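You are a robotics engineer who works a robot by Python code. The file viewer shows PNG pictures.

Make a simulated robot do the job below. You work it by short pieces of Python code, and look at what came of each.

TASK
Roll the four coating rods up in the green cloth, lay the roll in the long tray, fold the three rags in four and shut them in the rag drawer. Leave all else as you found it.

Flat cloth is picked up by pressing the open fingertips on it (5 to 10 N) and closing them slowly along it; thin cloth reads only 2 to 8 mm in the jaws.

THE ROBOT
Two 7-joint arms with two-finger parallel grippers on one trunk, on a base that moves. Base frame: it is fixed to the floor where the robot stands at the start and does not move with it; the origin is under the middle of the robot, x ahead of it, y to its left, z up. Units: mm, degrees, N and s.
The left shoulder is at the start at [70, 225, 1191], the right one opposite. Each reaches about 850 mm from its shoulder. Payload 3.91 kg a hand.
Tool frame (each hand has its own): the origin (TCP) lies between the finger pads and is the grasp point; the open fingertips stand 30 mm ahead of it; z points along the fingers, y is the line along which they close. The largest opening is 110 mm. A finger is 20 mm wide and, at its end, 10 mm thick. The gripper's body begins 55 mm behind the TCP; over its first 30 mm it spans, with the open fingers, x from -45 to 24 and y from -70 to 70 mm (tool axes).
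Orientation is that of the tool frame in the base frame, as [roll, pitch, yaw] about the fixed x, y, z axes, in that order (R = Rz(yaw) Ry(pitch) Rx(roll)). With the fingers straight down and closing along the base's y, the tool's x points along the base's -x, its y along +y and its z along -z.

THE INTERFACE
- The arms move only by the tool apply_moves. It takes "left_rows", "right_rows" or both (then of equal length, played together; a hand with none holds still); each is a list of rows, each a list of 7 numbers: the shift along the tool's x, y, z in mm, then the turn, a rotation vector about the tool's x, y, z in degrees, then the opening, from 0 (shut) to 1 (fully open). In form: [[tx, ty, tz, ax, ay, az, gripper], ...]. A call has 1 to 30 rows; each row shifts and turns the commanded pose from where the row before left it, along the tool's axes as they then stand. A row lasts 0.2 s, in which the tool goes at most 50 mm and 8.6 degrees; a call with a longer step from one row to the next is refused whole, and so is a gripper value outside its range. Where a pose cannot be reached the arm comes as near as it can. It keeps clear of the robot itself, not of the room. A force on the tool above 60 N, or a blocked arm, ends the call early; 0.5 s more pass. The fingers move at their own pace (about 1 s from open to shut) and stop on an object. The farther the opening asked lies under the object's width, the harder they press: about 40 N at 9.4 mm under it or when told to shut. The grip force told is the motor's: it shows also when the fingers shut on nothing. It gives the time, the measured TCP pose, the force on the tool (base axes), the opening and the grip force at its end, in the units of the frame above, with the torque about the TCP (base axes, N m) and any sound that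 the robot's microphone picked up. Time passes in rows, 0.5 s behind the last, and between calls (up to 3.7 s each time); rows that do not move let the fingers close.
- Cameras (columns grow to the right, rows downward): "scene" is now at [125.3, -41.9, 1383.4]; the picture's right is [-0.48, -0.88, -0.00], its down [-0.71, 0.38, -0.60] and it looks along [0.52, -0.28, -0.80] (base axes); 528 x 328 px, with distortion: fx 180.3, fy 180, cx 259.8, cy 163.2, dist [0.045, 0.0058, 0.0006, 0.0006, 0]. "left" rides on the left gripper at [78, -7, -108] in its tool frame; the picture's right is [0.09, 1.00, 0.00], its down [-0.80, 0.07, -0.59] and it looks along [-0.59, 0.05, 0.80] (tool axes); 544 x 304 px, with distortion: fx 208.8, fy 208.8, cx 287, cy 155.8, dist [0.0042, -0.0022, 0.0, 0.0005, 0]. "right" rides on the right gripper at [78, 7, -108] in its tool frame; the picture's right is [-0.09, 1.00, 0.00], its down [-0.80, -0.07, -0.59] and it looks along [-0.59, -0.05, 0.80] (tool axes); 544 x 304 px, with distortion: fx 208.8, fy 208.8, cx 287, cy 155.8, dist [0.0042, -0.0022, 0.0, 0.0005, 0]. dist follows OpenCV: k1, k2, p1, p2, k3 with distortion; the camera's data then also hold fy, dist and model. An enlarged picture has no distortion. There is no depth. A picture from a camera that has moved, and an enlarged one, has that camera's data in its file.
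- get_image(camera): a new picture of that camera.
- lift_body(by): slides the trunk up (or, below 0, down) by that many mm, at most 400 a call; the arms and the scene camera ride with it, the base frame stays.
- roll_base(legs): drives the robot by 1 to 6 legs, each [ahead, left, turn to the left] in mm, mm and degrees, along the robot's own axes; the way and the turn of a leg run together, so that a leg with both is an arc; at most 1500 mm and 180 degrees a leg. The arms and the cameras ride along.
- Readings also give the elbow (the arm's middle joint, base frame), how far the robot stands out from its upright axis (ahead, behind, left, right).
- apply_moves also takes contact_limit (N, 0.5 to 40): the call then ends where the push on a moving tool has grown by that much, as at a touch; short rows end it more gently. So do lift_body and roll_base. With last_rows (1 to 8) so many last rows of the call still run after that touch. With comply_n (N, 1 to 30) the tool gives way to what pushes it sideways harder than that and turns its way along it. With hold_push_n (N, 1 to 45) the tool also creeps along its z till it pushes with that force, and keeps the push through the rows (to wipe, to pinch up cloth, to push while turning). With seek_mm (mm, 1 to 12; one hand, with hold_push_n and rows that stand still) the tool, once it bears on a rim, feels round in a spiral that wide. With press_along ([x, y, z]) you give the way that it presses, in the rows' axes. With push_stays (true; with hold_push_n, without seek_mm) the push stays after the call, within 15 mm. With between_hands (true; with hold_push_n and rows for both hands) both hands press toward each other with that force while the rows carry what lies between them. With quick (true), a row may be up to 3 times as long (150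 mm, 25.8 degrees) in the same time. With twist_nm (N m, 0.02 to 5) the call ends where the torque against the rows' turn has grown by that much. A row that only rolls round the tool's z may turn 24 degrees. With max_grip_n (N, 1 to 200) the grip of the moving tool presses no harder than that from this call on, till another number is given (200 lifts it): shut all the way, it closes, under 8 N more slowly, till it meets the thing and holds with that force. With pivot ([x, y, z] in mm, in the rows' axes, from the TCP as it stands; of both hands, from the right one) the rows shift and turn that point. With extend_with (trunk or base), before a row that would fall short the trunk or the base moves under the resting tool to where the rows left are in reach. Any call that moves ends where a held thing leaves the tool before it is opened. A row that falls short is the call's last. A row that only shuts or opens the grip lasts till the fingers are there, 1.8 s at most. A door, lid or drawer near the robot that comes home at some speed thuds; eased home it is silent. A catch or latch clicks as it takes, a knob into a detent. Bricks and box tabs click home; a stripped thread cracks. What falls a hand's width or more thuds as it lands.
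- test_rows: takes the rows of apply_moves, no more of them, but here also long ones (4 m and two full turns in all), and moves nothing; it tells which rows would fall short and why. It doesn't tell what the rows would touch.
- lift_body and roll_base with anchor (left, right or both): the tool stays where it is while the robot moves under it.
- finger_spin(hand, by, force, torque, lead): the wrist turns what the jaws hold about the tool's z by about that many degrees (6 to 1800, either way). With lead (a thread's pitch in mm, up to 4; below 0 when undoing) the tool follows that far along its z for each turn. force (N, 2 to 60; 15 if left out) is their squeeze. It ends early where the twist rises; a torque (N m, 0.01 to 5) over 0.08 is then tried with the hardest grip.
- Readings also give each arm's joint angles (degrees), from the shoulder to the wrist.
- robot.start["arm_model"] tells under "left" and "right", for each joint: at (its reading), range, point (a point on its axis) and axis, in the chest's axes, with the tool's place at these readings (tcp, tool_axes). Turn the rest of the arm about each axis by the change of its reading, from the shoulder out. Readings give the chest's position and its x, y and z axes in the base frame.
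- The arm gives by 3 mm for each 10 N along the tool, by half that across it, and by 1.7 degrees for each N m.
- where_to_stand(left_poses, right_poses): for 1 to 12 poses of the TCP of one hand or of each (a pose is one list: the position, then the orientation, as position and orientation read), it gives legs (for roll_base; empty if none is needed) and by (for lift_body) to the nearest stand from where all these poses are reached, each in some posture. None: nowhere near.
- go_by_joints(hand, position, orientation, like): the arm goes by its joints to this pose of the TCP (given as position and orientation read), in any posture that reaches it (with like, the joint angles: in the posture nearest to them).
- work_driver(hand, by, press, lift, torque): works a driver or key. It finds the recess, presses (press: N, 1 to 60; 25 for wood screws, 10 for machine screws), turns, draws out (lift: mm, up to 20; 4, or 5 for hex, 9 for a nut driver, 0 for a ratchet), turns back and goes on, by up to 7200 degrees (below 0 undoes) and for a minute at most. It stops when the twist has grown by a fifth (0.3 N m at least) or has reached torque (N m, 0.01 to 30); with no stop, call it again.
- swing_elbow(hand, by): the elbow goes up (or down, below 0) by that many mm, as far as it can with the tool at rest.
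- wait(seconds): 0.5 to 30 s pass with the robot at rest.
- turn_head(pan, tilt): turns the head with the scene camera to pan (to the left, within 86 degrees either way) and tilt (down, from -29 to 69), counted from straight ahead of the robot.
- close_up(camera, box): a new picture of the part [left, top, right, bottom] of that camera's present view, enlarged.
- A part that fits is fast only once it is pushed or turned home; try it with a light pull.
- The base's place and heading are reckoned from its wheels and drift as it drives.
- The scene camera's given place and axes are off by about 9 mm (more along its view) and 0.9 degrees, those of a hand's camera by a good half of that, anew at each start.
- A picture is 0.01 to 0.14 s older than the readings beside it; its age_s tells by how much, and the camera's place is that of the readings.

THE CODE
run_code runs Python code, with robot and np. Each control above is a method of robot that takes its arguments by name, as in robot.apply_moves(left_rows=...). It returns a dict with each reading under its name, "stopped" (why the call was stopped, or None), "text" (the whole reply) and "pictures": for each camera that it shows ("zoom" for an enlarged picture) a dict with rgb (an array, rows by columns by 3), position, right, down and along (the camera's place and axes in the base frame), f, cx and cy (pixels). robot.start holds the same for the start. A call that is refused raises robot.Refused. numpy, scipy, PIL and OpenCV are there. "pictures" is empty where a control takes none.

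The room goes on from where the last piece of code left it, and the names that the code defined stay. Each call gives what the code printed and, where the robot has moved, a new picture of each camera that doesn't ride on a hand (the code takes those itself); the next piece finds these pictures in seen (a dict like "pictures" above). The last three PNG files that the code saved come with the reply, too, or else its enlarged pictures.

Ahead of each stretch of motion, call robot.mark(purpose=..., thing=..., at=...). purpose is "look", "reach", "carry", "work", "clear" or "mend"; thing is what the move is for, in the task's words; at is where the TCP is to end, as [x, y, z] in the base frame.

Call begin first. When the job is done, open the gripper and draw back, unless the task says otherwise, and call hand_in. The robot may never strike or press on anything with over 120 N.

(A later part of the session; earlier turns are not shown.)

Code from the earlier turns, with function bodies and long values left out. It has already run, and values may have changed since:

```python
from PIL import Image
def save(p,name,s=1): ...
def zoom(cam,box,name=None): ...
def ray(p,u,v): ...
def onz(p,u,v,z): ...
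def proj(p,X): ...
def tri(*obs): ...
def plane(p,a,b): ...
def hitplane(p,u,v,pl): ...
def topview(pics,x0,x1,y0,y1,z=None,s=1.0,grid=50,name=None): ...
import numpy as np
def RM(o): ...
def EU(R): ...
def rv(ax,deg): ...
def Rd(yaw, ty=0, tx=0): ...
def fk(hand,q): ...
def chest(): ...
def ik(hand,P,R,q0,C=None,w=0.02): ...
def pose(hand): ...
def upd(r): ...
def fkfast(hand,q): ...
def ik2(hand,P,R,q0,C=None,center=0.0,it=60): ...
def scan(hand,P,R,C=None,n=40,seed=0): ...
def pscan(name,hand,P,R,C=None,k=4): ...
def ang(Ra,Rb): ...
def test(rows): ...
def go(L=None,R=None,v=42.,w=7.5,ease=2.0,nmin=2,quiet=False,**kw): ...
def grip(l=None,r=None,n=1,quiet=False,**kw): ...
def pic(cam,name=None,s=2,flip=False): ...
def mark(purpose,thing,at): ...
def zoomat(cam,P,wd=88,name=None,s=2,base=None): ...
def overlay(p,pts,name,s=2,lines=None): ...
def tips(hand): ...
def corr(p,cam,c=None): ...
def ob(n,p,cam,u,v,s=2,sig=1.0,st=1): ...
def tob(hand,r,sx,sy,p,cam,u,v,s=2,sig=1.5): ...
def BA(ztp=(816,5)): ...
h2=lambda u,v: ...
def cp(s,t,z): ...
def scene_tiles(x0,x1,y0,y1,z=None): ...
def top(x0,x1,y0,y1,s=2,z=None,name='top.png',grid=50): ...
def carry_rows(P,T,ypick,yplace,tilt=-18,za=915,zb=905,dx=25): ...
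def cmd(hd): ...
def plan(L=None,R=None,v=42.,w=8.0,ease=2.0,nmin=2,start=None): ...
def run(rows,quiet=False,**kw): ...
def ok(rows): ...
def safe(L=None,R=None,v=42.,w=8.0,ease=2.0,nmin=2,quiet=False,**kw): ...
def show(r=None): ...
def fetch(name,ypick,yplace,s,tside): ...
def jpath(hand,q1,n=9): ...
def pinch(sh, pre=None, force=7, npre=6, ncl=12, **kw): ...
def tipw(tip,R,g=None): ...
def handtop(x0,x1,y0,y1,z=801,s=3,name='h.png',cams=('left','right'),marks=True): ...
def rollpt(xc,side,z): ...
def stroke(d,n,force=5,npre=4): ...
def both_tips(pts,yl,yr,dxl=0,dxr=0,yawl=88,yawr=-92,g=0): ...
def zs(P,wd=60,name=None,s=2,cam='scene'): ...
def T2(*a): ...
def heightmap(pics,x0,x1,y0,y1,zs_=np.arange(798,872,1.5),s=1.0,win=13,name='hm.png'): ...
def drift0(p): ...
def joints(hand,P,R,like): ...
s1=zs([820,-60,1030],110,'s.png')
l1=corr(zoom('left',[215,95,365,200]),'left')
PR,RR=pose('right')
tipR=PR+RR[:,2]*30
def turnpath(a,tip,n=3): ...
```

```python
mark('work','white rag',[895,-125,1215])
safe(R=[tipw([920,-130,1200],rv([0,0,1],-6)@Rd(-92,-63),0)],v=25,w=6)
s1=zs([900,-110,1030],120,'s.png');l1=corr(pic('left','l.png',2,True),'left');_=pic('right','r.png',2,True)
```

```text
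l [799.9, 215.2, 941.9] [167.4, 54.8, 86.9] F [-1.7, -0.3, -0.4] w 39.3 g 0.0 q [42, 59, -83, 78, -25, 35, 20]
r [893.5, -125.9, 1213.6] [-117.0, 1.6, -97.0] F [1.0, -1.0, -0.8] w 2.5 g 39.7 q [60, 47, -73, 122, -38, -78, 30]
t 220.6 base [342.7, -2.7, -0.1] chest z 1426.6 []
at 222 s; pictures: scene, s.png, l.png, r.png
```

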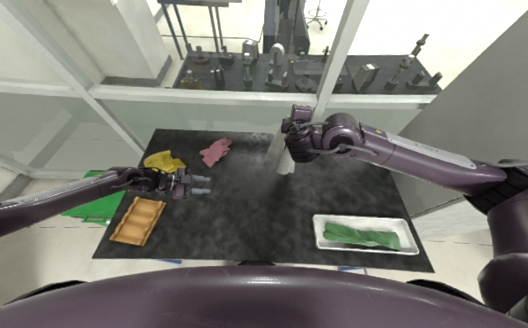

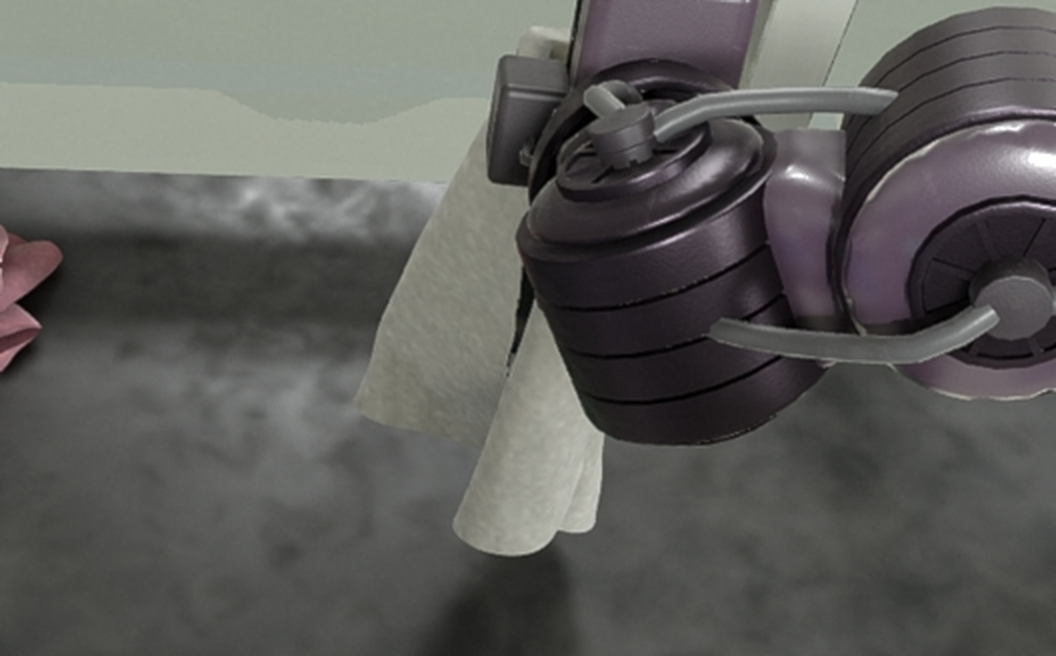

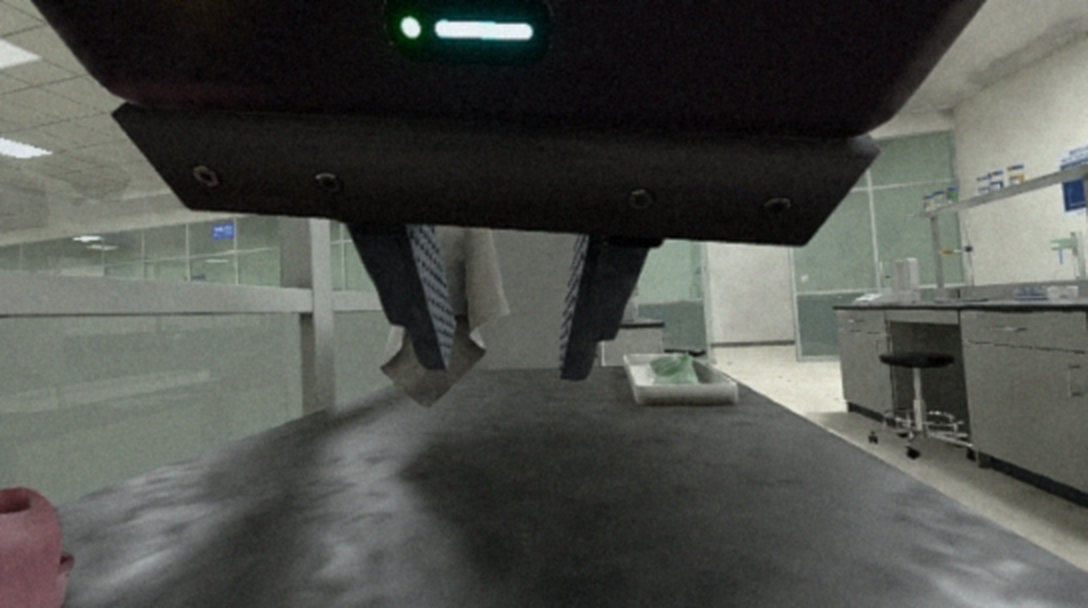

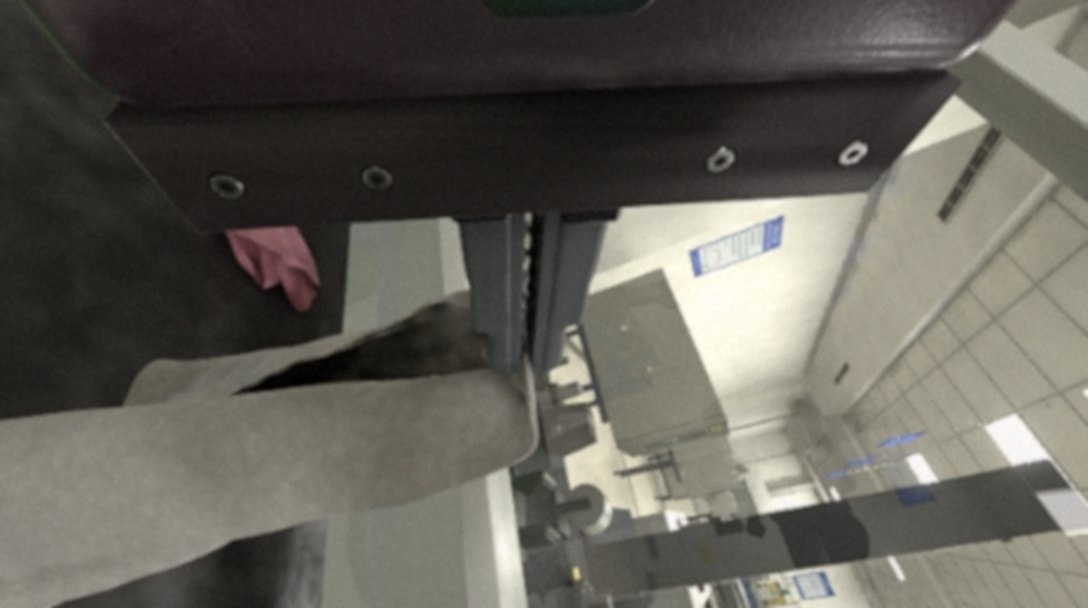

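```python
def Rh(head,down,roll=0,hand='left'):
    # fingers pointing along heading, 'down' degrees below level; camera underneath; roll about the fingers
    z=np.array([np.cos(np.radians(head))*np.cos(np.radians(down)),np.sin(np.radians(head))*np.cos(np.radians(down)),-np.sin(np.radians(down))])
    y=np.array([-np.sin(np.radians(head)),np.cos(np.radians(head)),0]);x=np.cross(y,z)
    return np.stack([x,y,z],1)@rv([0,0,1],roll)
print(EU(Rh(-92,35)),EU(pose('left')[1]))
Lw=[tipw([785,0,915],Rh(-45,22),80)]
mark('reach','white rag',Lw[-1][0])
safe(Lw,v=30,w=6)
def hzoom(cam,P,wd,name):
    z=zs(P,wd,cam=cam);Image.fromarray(z['rgb']).rotate(180).resize((z['rgb'].shape[1]*2,z['rgb'].shape[0]*2),Image.LANCZOS).save(name);return z
def fl(p,u,v): return (p['rgb'].shape[1]*2-1-u,p['rgb'].shape[0]*2-1-v)
l1=hzoom('left',[900,-110,930],230,'l.png');s1=zs([890,-110,980],100,'s.png')
```

```text
[180.  55.  88.] [167.4  54.8  86.9]
l [764.9, 18.1, 925.5] [-179.6, 67.8, 135.1] F [-1.1, -0.2, 0.3] w 78.5 g 0.1 q [12, 39, -73, 91, 18, 0, 34]
r [893.9, -126.3, 1213.2] [-117.0, 1.7, -97.0] F [0.8, -0.8, -0.3] w 2.5 g 40.3 q [59, 47, -73, 121, -38, -78, 30]
t 224.0 base [342.7, -2.7, -0.1] chest z 1425.7 []
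at 225 s; pictures: scene, l.png, s.png
```

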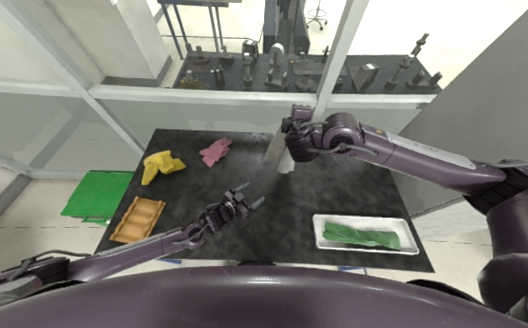

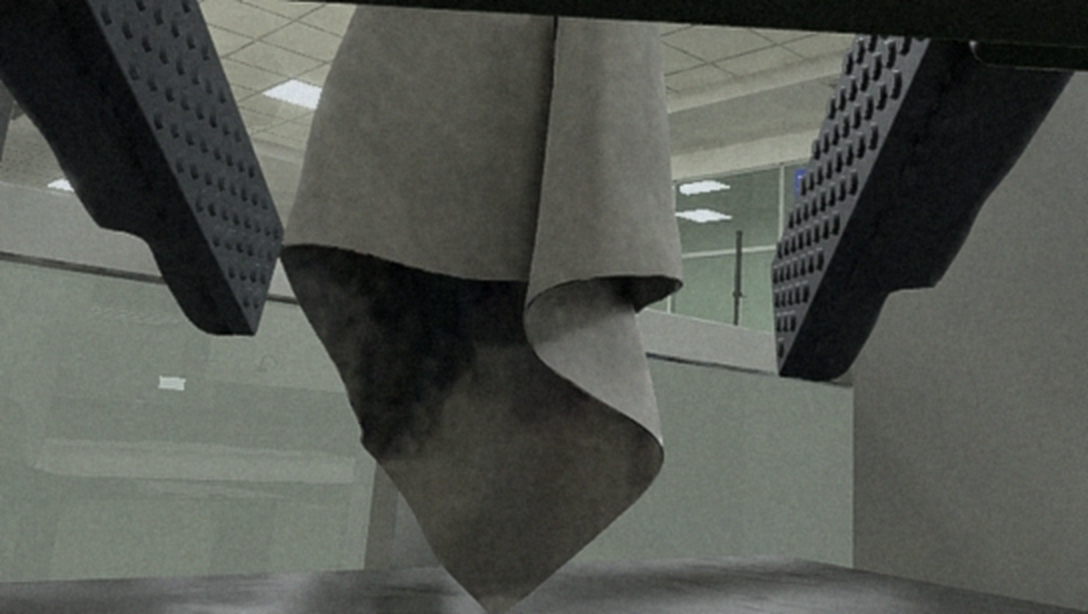

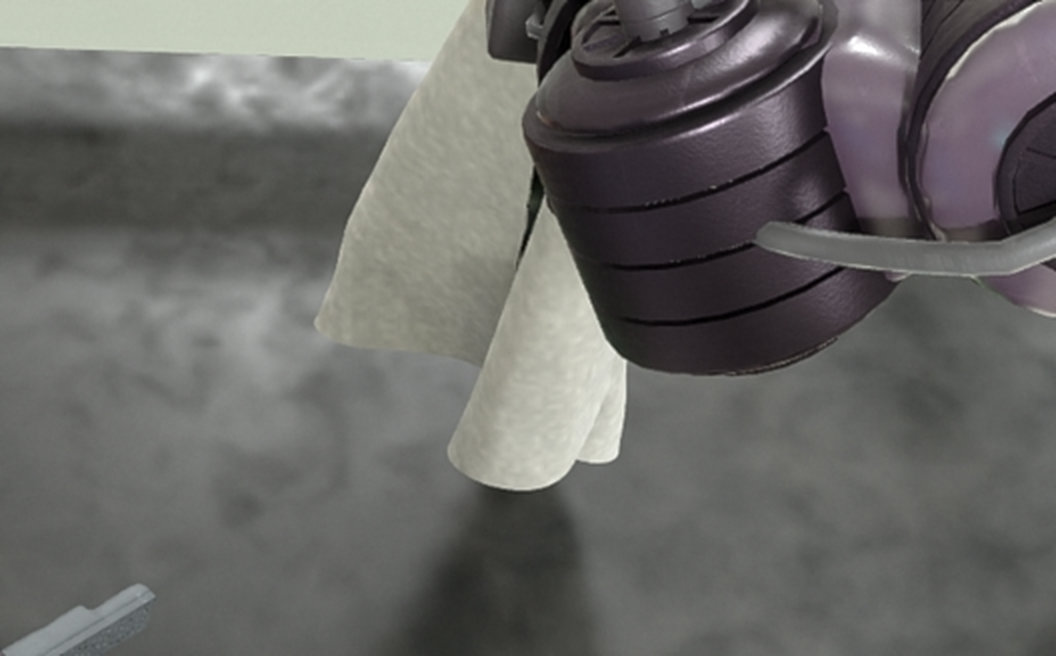

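```python
def F2(p,u,v): return (p,*fl(p,u,v))
print('left fold',T2((s1,315,324),F2(l1,281,249)))
print('lobe',T2((s1,448,452),F2(l1,530,305)),T2((s1,572,465),F2(l1,682,285)),T2((s1,615,458),F2(l1,662,450)))
# hem of the front flap: intersect left-camera rays with the scene camera's hem curve
def curve3(pa,ca,pb,cb,n=200):
    cb=np.array(cb,float);t=np.linspace(0,len(cb)-1,n);cc=np.stack([np.interp(t,range(len(cb)),cb[:,k]) for k in(0,1)],1);out=[]
    for a in ca:
        rs=[T2((pa,*a),(pb,*c)) for c in cc];i=int(np.argmin([r[1][0] for r in rs]));out.append(rs[i][0]);print(a,rs[i],cc[i])
    return out
_=curve3(l1,[fl(l1,*a) for a in [(330,249),(400,263),(470,278),(526,281)]],s1,[(315,324),(340,343),(400,351),(450,357),(485,367),(520,378)])
l2=hzoom('left',[915,-110,880],230,'l.png')
```

```text
left fold (array([935.3, -39.9, 939.7]), [0.4, 0.4])
lobe (array([880.1, -93.6, 928.2]), [1.6, 1.6]) (array([ 865.3, -142.9,  941.2]), [0.2, 0.2]) (array([ 897.3, -173.2,  890. ]), [1.3, 1.3])
(757, 364) (array([925. , -50. , 940.9]), [0.0, 0.0]) [338.9 342.1]
(687, 350) (array([921.4, -73.4, 940.3]), [0.1, 0.1]) [394.6 350.3]
(617, 335) (array([917.9, -98.8, 939.3]), [0.0, 0.0]) [454.9 358.4]
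(561, 332) (array([ 910.5, -116.7,  940.7]), [0.1, 0.1]) [498.9 371.4]
at 225 s; pictures: l.png
```

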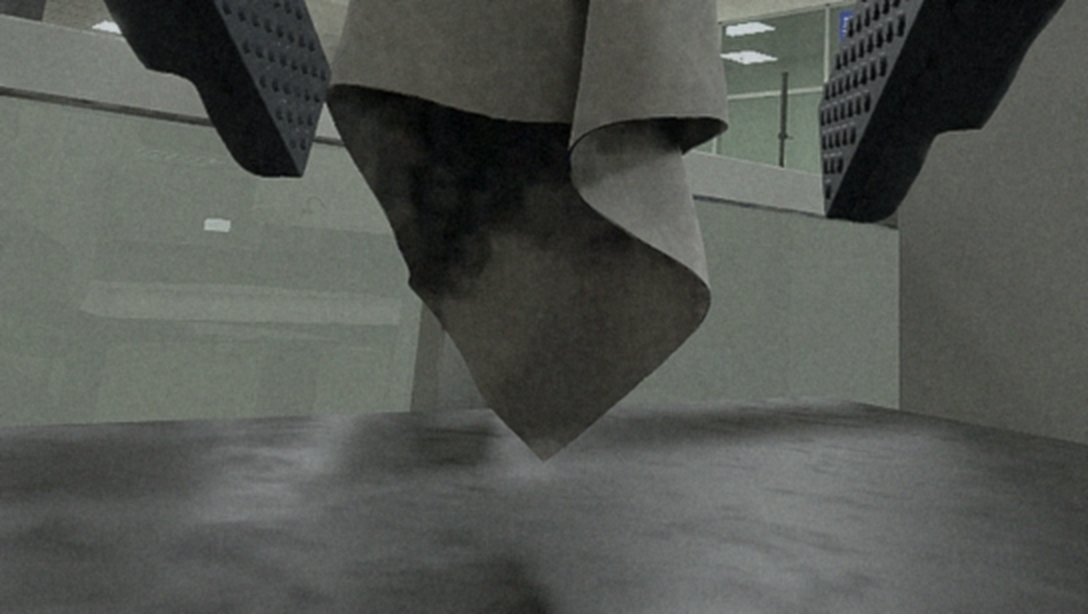

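```python
for R_,tip in [(Rd(-92,0),[830,-150,1170]),(Rd(-92,-8),[850,-150,1175]),(Rd(-92,0,0),[830,-220,1170]),(Rd(-100,5,0),[800,-220,1165])]:
    print(tip,ok(plan(R=[tipw(tip,R_,0)],v=25,w=6)))
    pscan('end','right',tipw(tip,R_)[0],R_,None,4)
```

```text
[830, -150, 1170] True
end 7
     [105, 35, -103, 98, -84, 12, 64] [661, -381, 1489] 0
     [105, 35, -103, 98, -84, 12, 64] [661, -381, 1489] 0
     [105, 35, -103, 98, -84, 12, 64] [661, -381, 1489] 0
     [106, 35, -104, 98, -83, 12, 64] [661, -381, 1493] 1
[850, -150, 1175] True
end 12
     [102, 37, -98, 101, -84, 2, 65] [657, -392, 1475] 0
     [102, 37, -98, 101, -84, 2, 65] [657, -392, 1475] 0
     [-61, 147, 60, 104, -68, 12, 71] [646, -375, 1543] 0
     [-61, 147, 60, 104, -68, 12, 71] [646, -375, 1543] 0
[830, -220, 1170] True
end 14
     [107, 45, -106, 100, -84, 11, 55] [629, -424, 1489] 0
     [108, 45, -106, 100, -84, 12, 56] [629, -424, 1489] 0
     [109, 45, -108, 100, -83, 12, 56] [628, -423, 1494] 1
     [-48, 147, 38, 105, -57, 27, 66] [614, -379, 1587] 0
[800, -220, 1165] True
end 13
     [110, 45, -110, 102, -84, 16, 65] [626, -424, 1496] 0
     [110, 45, -110, 102, -84, 16, 65] [626, -424, 1496] 0
     [111, 45, -112, 103, -83, 17, 65] [625, -423, 1501] 1
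     [-47, 147, 37, 107, -57, 30, 74] [612, -379, 1590] 0
at 225 s; pictures: scene
```

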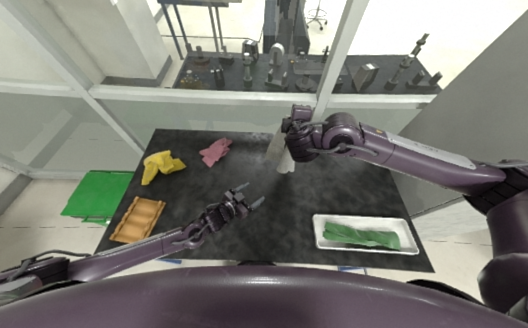

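```python
mark('work','white rag',[860,-150,1215])
safe(R=[tipw([860,-150,1185],Rd(-92,3),0)],v=22,w=6)
upd(robot.wait(seconds=1))
l1=hzoom('left',[865,-140,910],260,'l.png');s1=zs([860,-150,1000],120,'s.png');_=pic('right','r.png',2,True)
```

```text
l [764.7, 18.9, 925.7] [-179.7, 67.9, 135.0] F [-0.9, 0.0, 1.3] w 78.5 g 0.1 q [12, 39, -73, 92, 18, 0, 34]
r [861.8, -149.9, 1214.5] [177.0, -0.3, -92.0] F [0.9, 0.3, 1.1] w 2.5 g 39.5 q [119, 25, -122, 90, -73, 28, 63]
t 230.9 base [342.7, -2.7, -0.1] chest z 1425.5 []
at 232 s; pictures: scene, l.png, s.png, r.png
```

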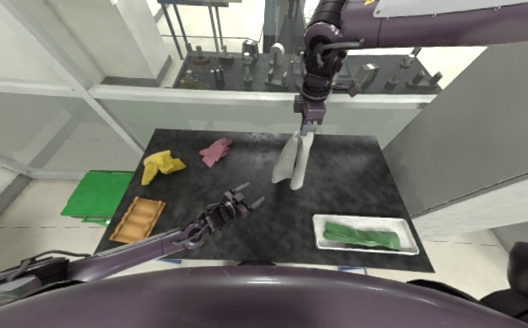

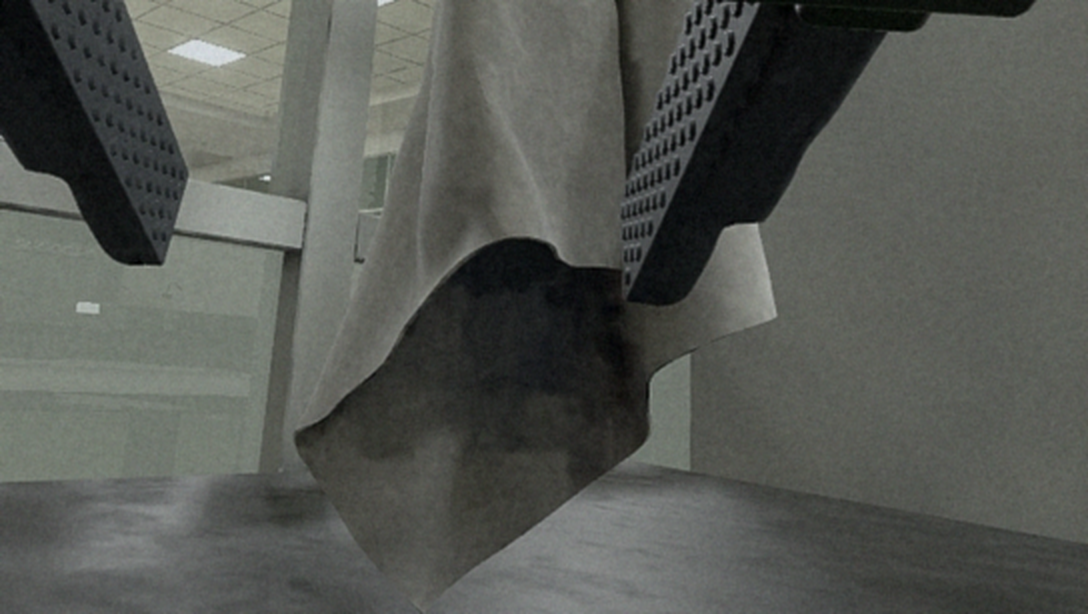

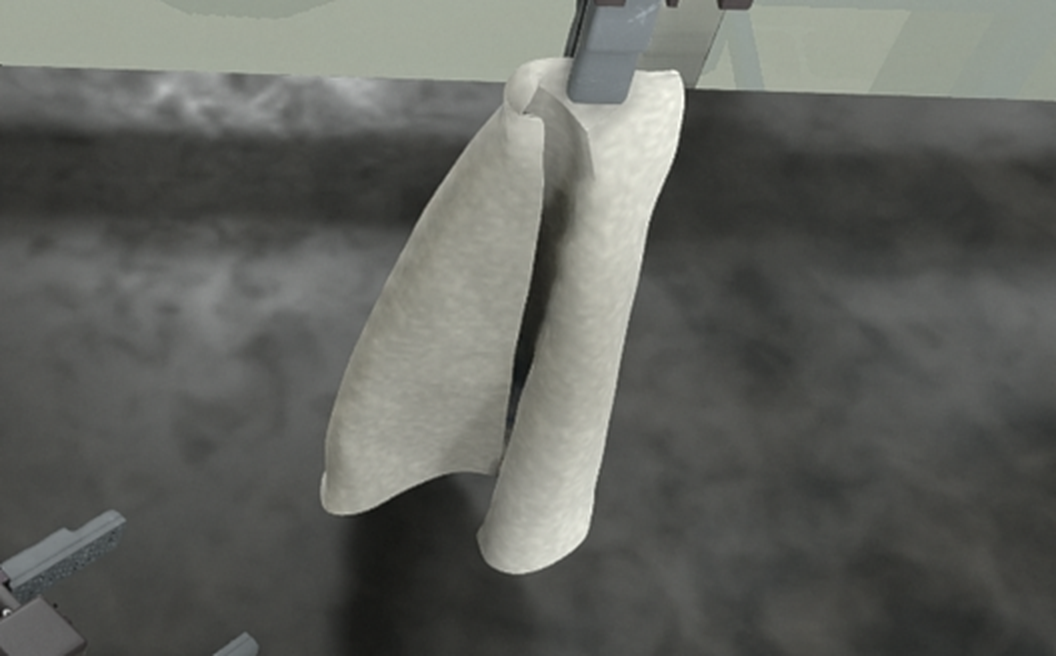

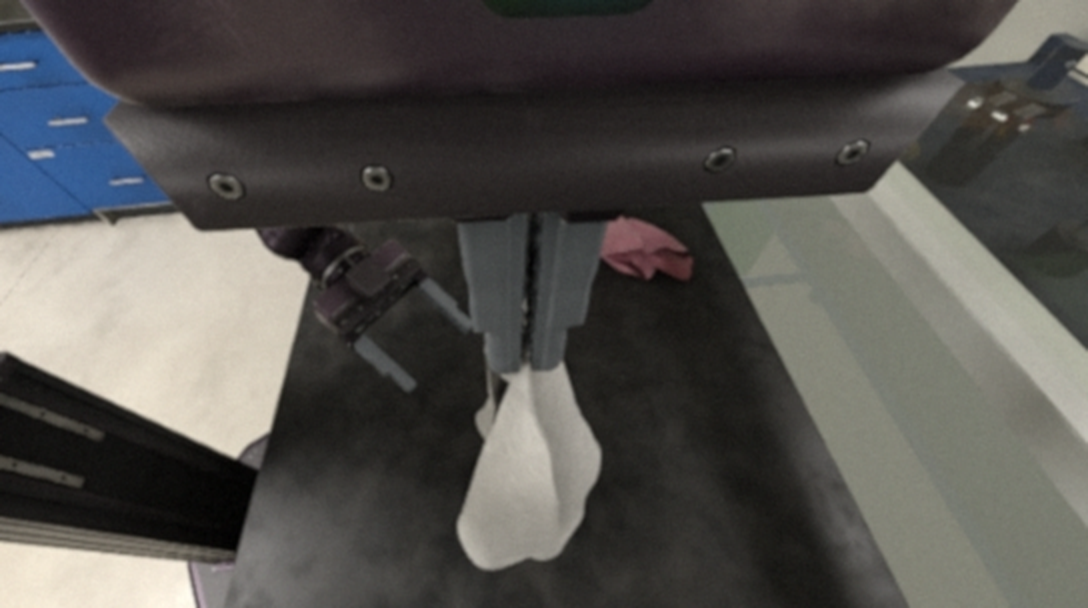

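```python
grip(l=110,quiet=True)
l1=hzoom('left',[850,-150,910],200,'l.png');s1=zs([850,-130,930],80,'s.png');r1=zs([850,-160,950],130,'r.png',cam='right')
```

```text
at 233 s; pictures: scene, l.png, s.png, r.png
```

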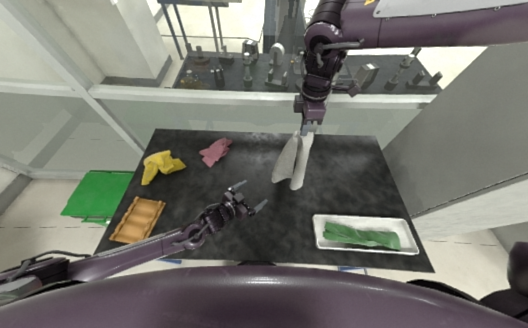

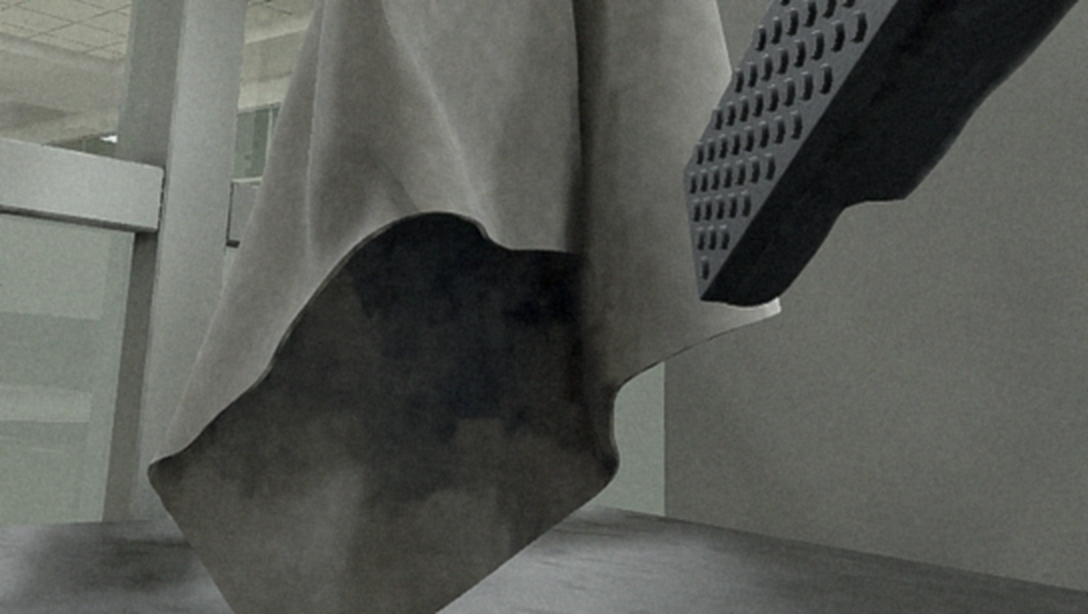

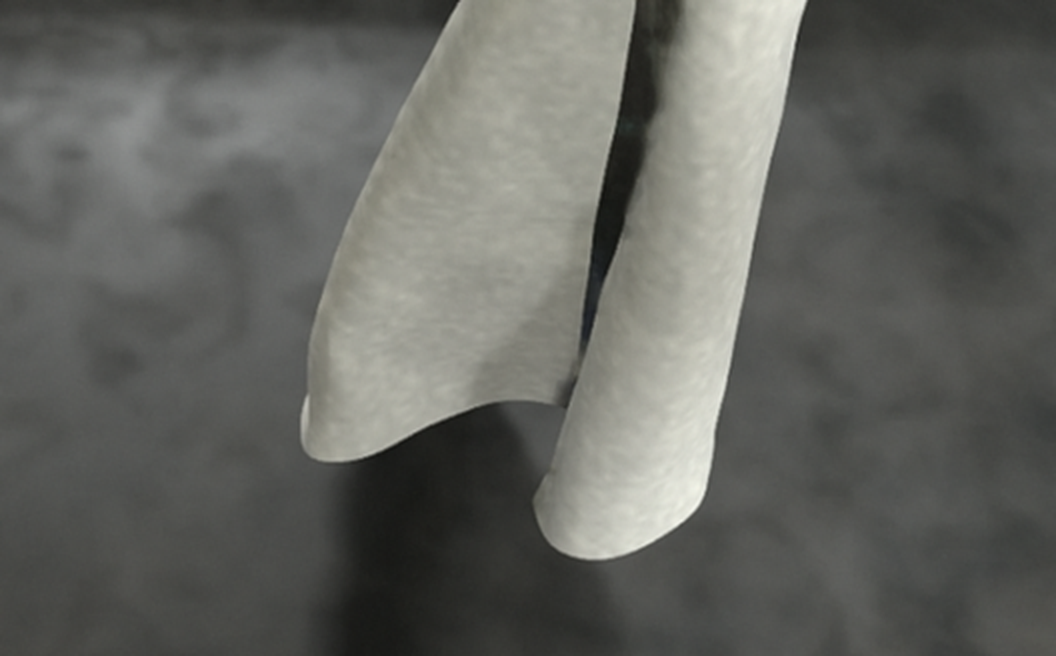

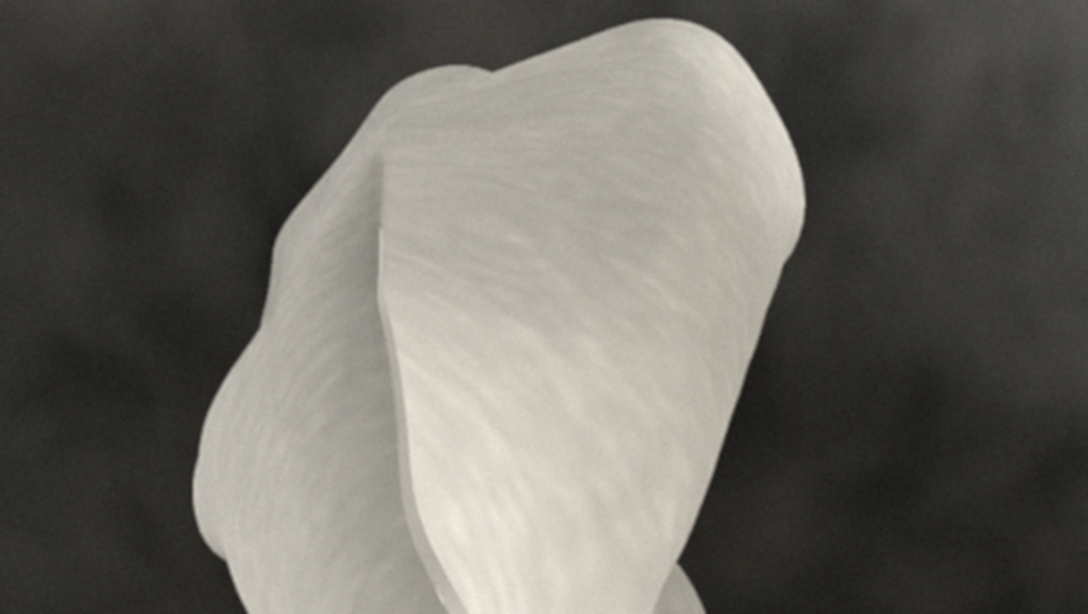

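```python
PR,RR=pose('right');tipR=PR+RR[:,2]*30
mark('work','white rag',PR)
safe(R=turnpath(130,[860,-150,1185],3),v=25,w=8)
upd(robot.wait(seconds=1))
l1=hzoom('left',[850,-140,930],230,'l.png');s1=zs([850,-130,1000],110,'s.png');r1=zs([850,-140,950],130,'r.png',cam='right')
```

```text
l [764.6, 19.0, 925.8] [179.5, 68.2, 134.2] F [-1.2, -0.7, 0.3] w 109.4 g 0.0 q [12, 39, -73, 91, 18, 0, 34]
r [858.9, -148.4, 1214.7] [176.8, -0.1, 37.9] F [0.9, -0.2, -0.6] w 2.5 g 39.8 q [124, 24, -128, 96, -65, 25, -60]
t 237.3 base [342.7, -2.7, -0.1] chest z 1425.5 []
at 239 s; pictures: scene, l.png, s.png, r.png
```

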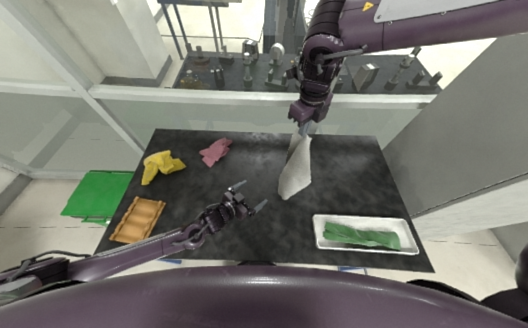

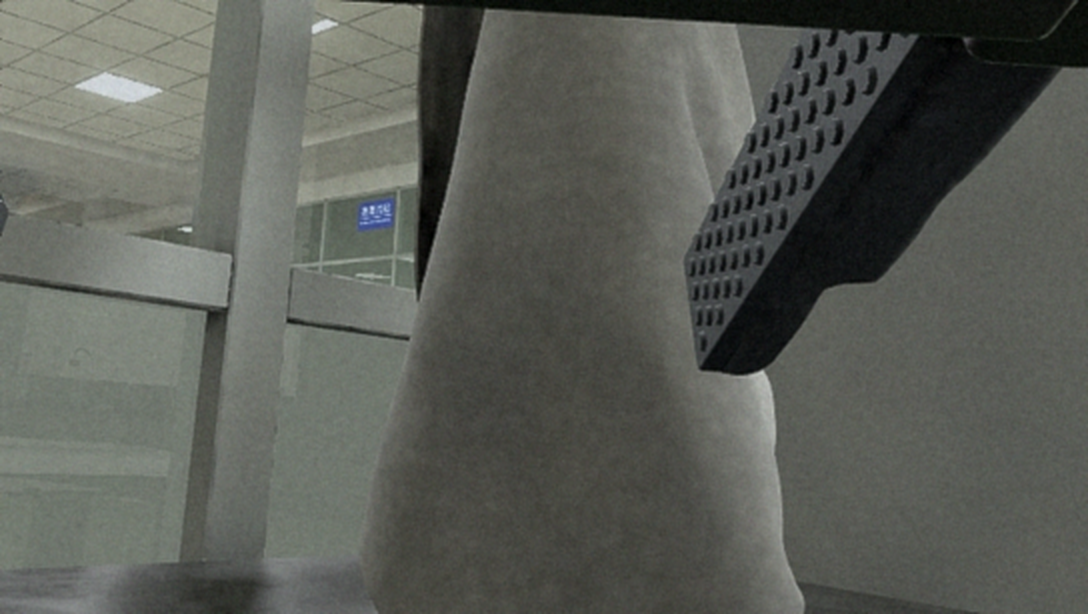

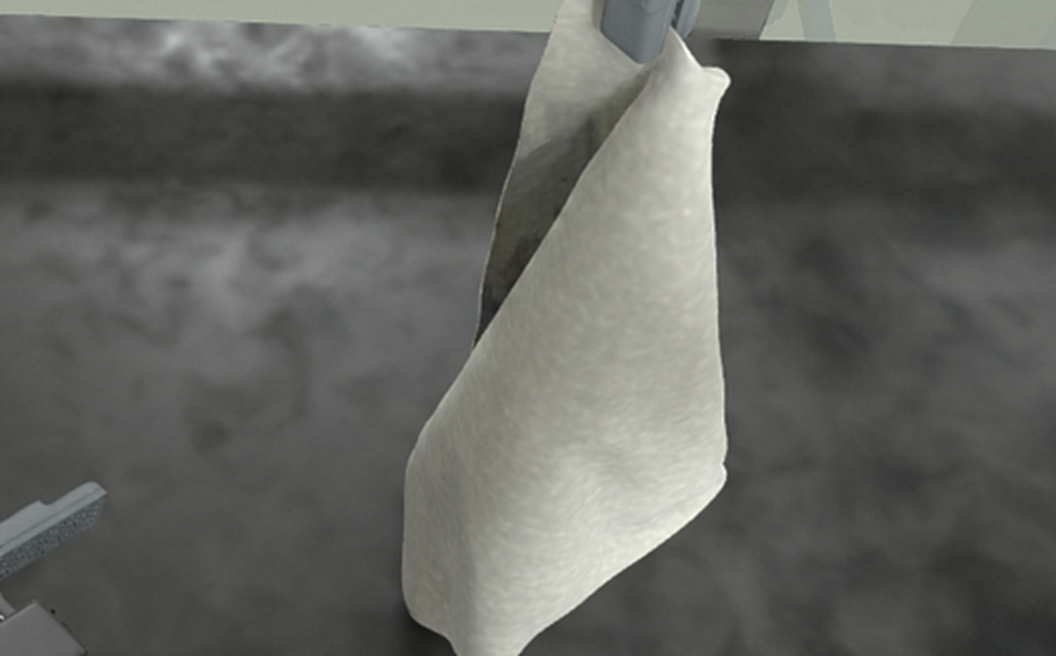

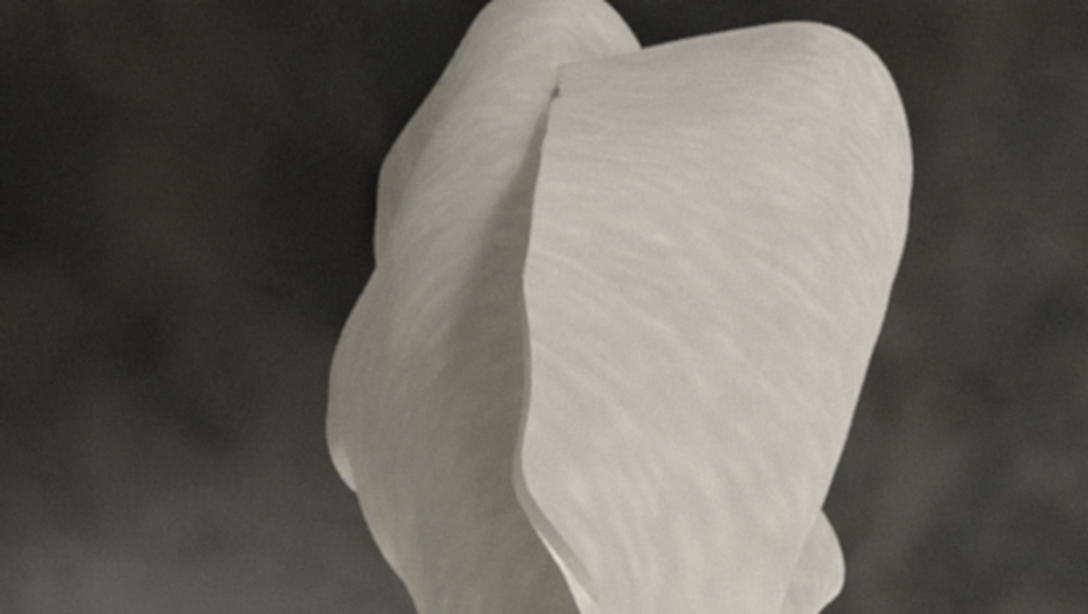

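```python
print('scene-left');E1=curve3(l1,[fl(l1,*a) for a in [(424,12),(419,100),(418,200),(417,285)]],s1,[(555,20),(528,95),(512,165),(495,230),(482,290),(478,335),(472,380)])
print('right-scene');E2=curve3(s1,[(540,58),(528,95),(512,165),(495,230),(482,290),(478,335)],r1,[(590,600),(518,480),(530,400),(524,275),(540,170),(560,68)])
for z in(915,925,935): print('corner',onz(r1,*h2(560,68),z),'flap hem',onz(r1,*h2(700,37),z),onz(r1,*h2(800,22),z))
_=hzoom('left',[850,-140,960],400,'l.png')
```

```text
scene-left
(663, 601) (array([ 885.9, -123.4, 1030.1]), [0.0, 0.0]) [492.5 241.8]
(668, 513) (array([ 886.5, -124.1,  998.6]), [0.1, 0.1]) [483.4 283.4]
(669, 413) (array([ 886.8, -126.7,  964.8]), [0.1, 0.1]) [478.8 325.7]
(670, 328) (array([ 886.5, -128.4,  937. ]), [0.0, 0.0]) [474.7 359.6]
right-scene
(540, 58) (array([ 883.1, -123.8, 1145.7]), [0.0, 0.0]) [527.5 348.5]
(528, 95) (array([ 883.5, -122.8, 1125.1]), [0.0, 0.0]) [524.7 288.8]
(512, 165) (array([ 883.8, -123.2, 1083.6]), [0.0, 0.0]) [533.5 212.7]
(495, 230) (array([ 886.2, -123.4, 1037.8]), [0.0, 0.0]) [546.4 137.2]
(482, 290) (array([ 887.4, -124.3,  992.5]), [0.0, 0.0]) [555.5  91.1]
(478, 335) (array([ 883.6, -126.3,  962.5]), [0.0, 0.0]) [554.5  96.2]
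corner [ 883.6 -127.6  915. ] flap hem [ 903.2 -148.3  915. ] [ 916.1 -163.8  915. ]
corner [ 884.5 -127.   925. ] flap hem [ 903.6 -147.3  925. ] [ 916.2 -162.3  925. ]
corner [ 885.4 -126.4  935. ] flap hem [ 904.1 -146.2  935. ] [ 916.3 -160.9  935. ]
at 240 s; pictures: l.png
```

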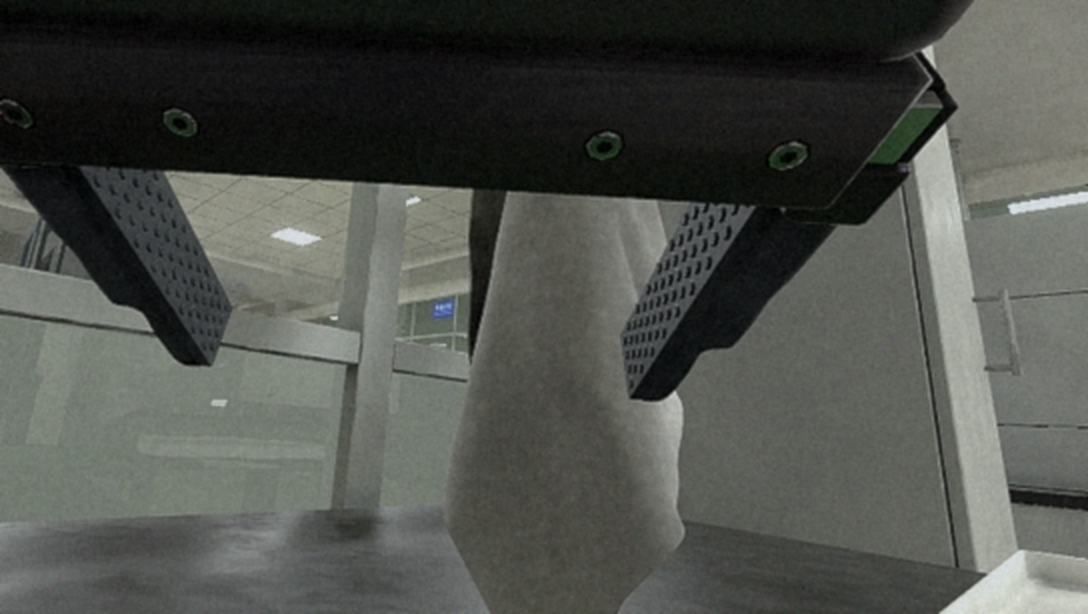

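```python
hd_=-55;hv=np.array([np.cos(np.radians(hd_)),np.sin(np.radians(hd_)),0]);lv=np.array([-hv[1],hv[0],0])
Ep=np.array([885,-123.4,1055.]);Rc=Rh(hd_,22)
mark('reach','white rag',Ep+[0,0,-100])
safe([tipw(Ep-hv*70+lv*7+[0,0,-10],Rc,24),tipw(Ep-hv*30+lv*7,Rc,24)],v=[30,15],w=6)
l1=hzoom('left',Ep,260,'l.png');s1=zs(Ep,100,'s.png');r1=zs([850,-120,1000],170,'r.png',cam='right')
```

```text
l [856.8, -73.8, 1066.0] [179.2, 67.8, 124.1] F [-0.4, -0.5, 1.6] w 25.5 g 0.1 q [33, 33, -68, 97, -8, -13, 44]
r [858.8, -148.7, 1214.8] [176.8, -0.1, 37.8] F [1.8, 0.4, -0.7] w 2.5 g 40.1 q [124, 24, -128, 97, -65, 25, -60]
t 242.6 base [342.7, -2.7, -0.1] chest z 1426.3 []
at 243 s; pictures: scene, l.png, s.png, r.png
```

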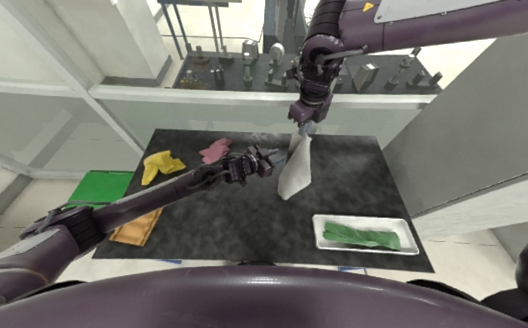

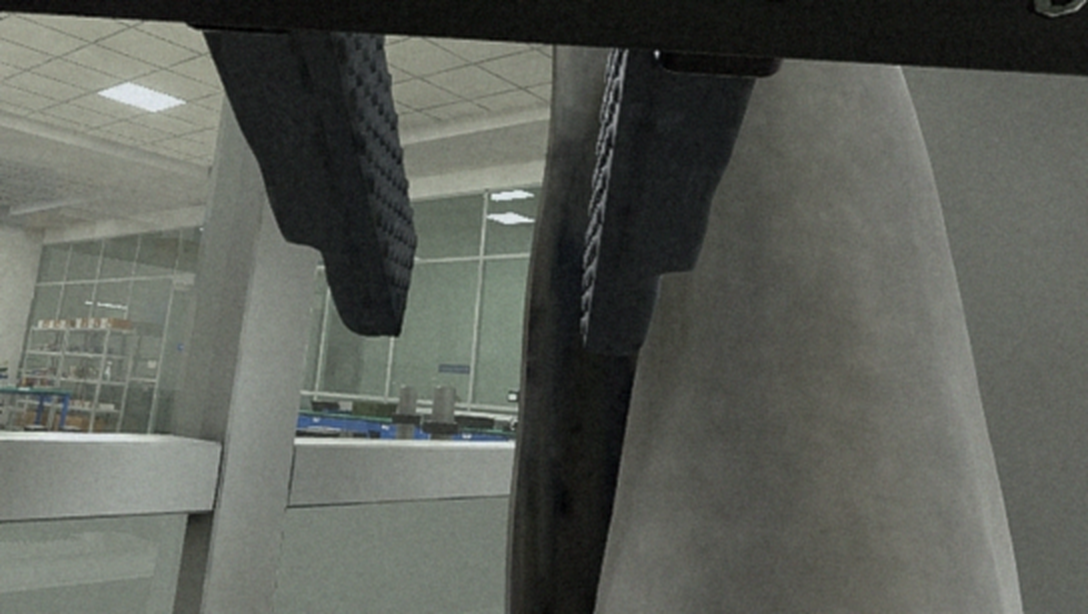

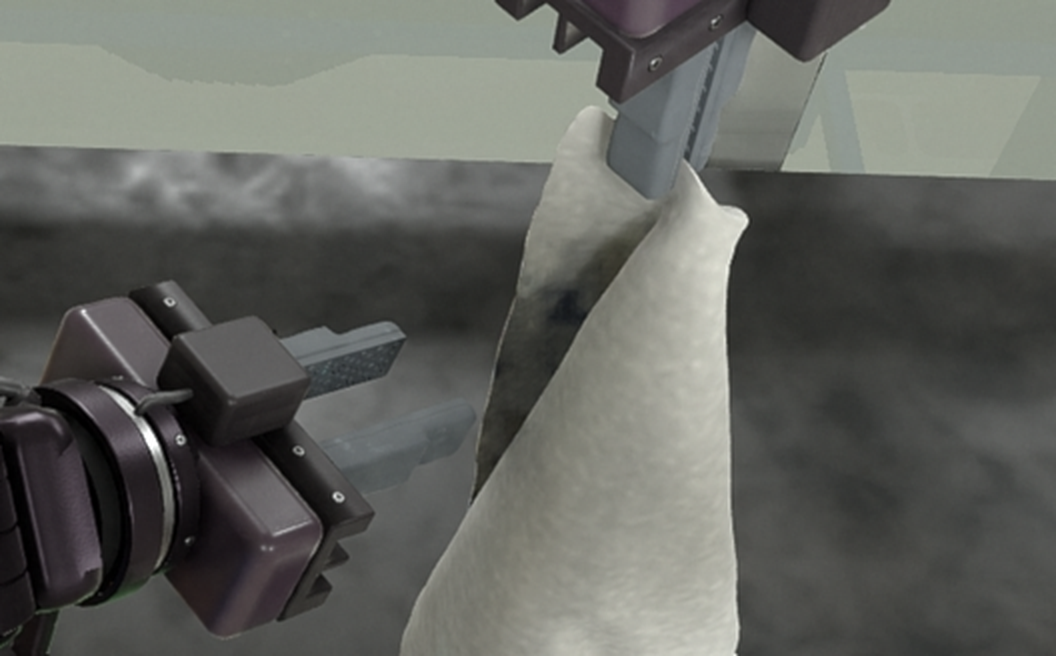

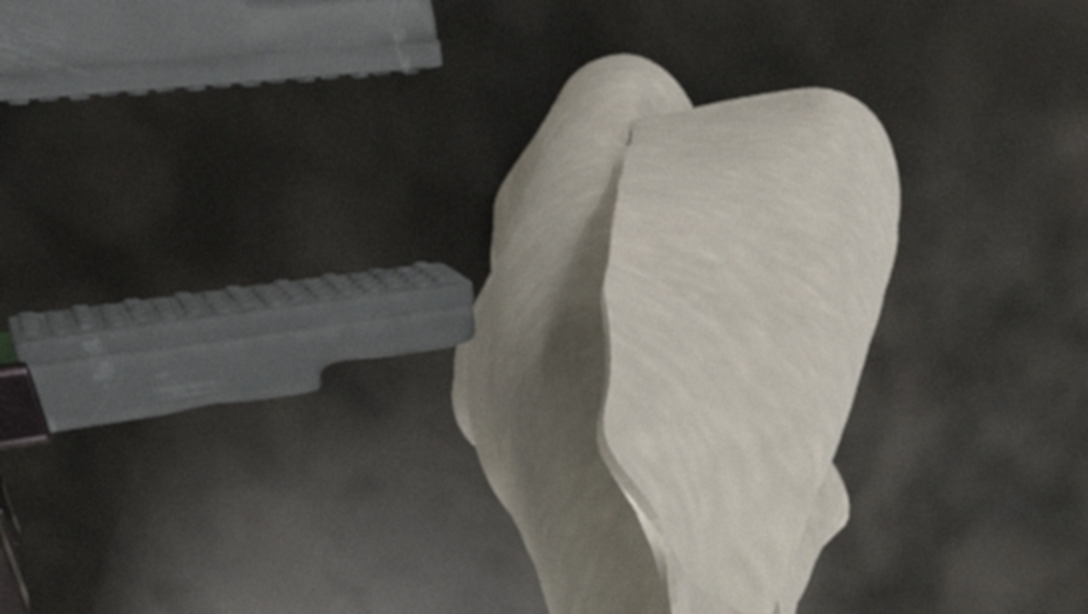

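```python
E0=np.array([885,-124.,0])
safe([tipw(Ep+hv*5+lv*6,Rc,24),tipw(E0+hv*30+lv*4+[0,0,1035],Rc,22),tipw(E0+hv*33+lv*4+[0,0,975],Rc,18)],v=[14,12,14],w=6)
l1=hzoom('left',E0+[0,0,950],300,'l.png');s1=zs(E0+[0,0,960],100,'s.png');r1=zs([880,-130,960],170,'r.png',cam='right')
```

```text
l [890.7, -127.0, 985.1] [179.8, 67.7, 125.0] F [-1.6, -0.8, 0.5] w 19.6 g 0.0 q [34, 16, -72, 71, -3, -3, 39]
r [858.9, -149.2, 1214.7] [176.8, -0.1, 37.8] F [1.8, 0.7, -0.5] w 2.5 g 39.8 q [124, 24, -128, 97, -65, 25, -60]
t 245.6 base [342.7, -2.7, -0.1] chest z 1426.0 []
at 246 s; pictures: scene, l.png, s.png, r.png
```

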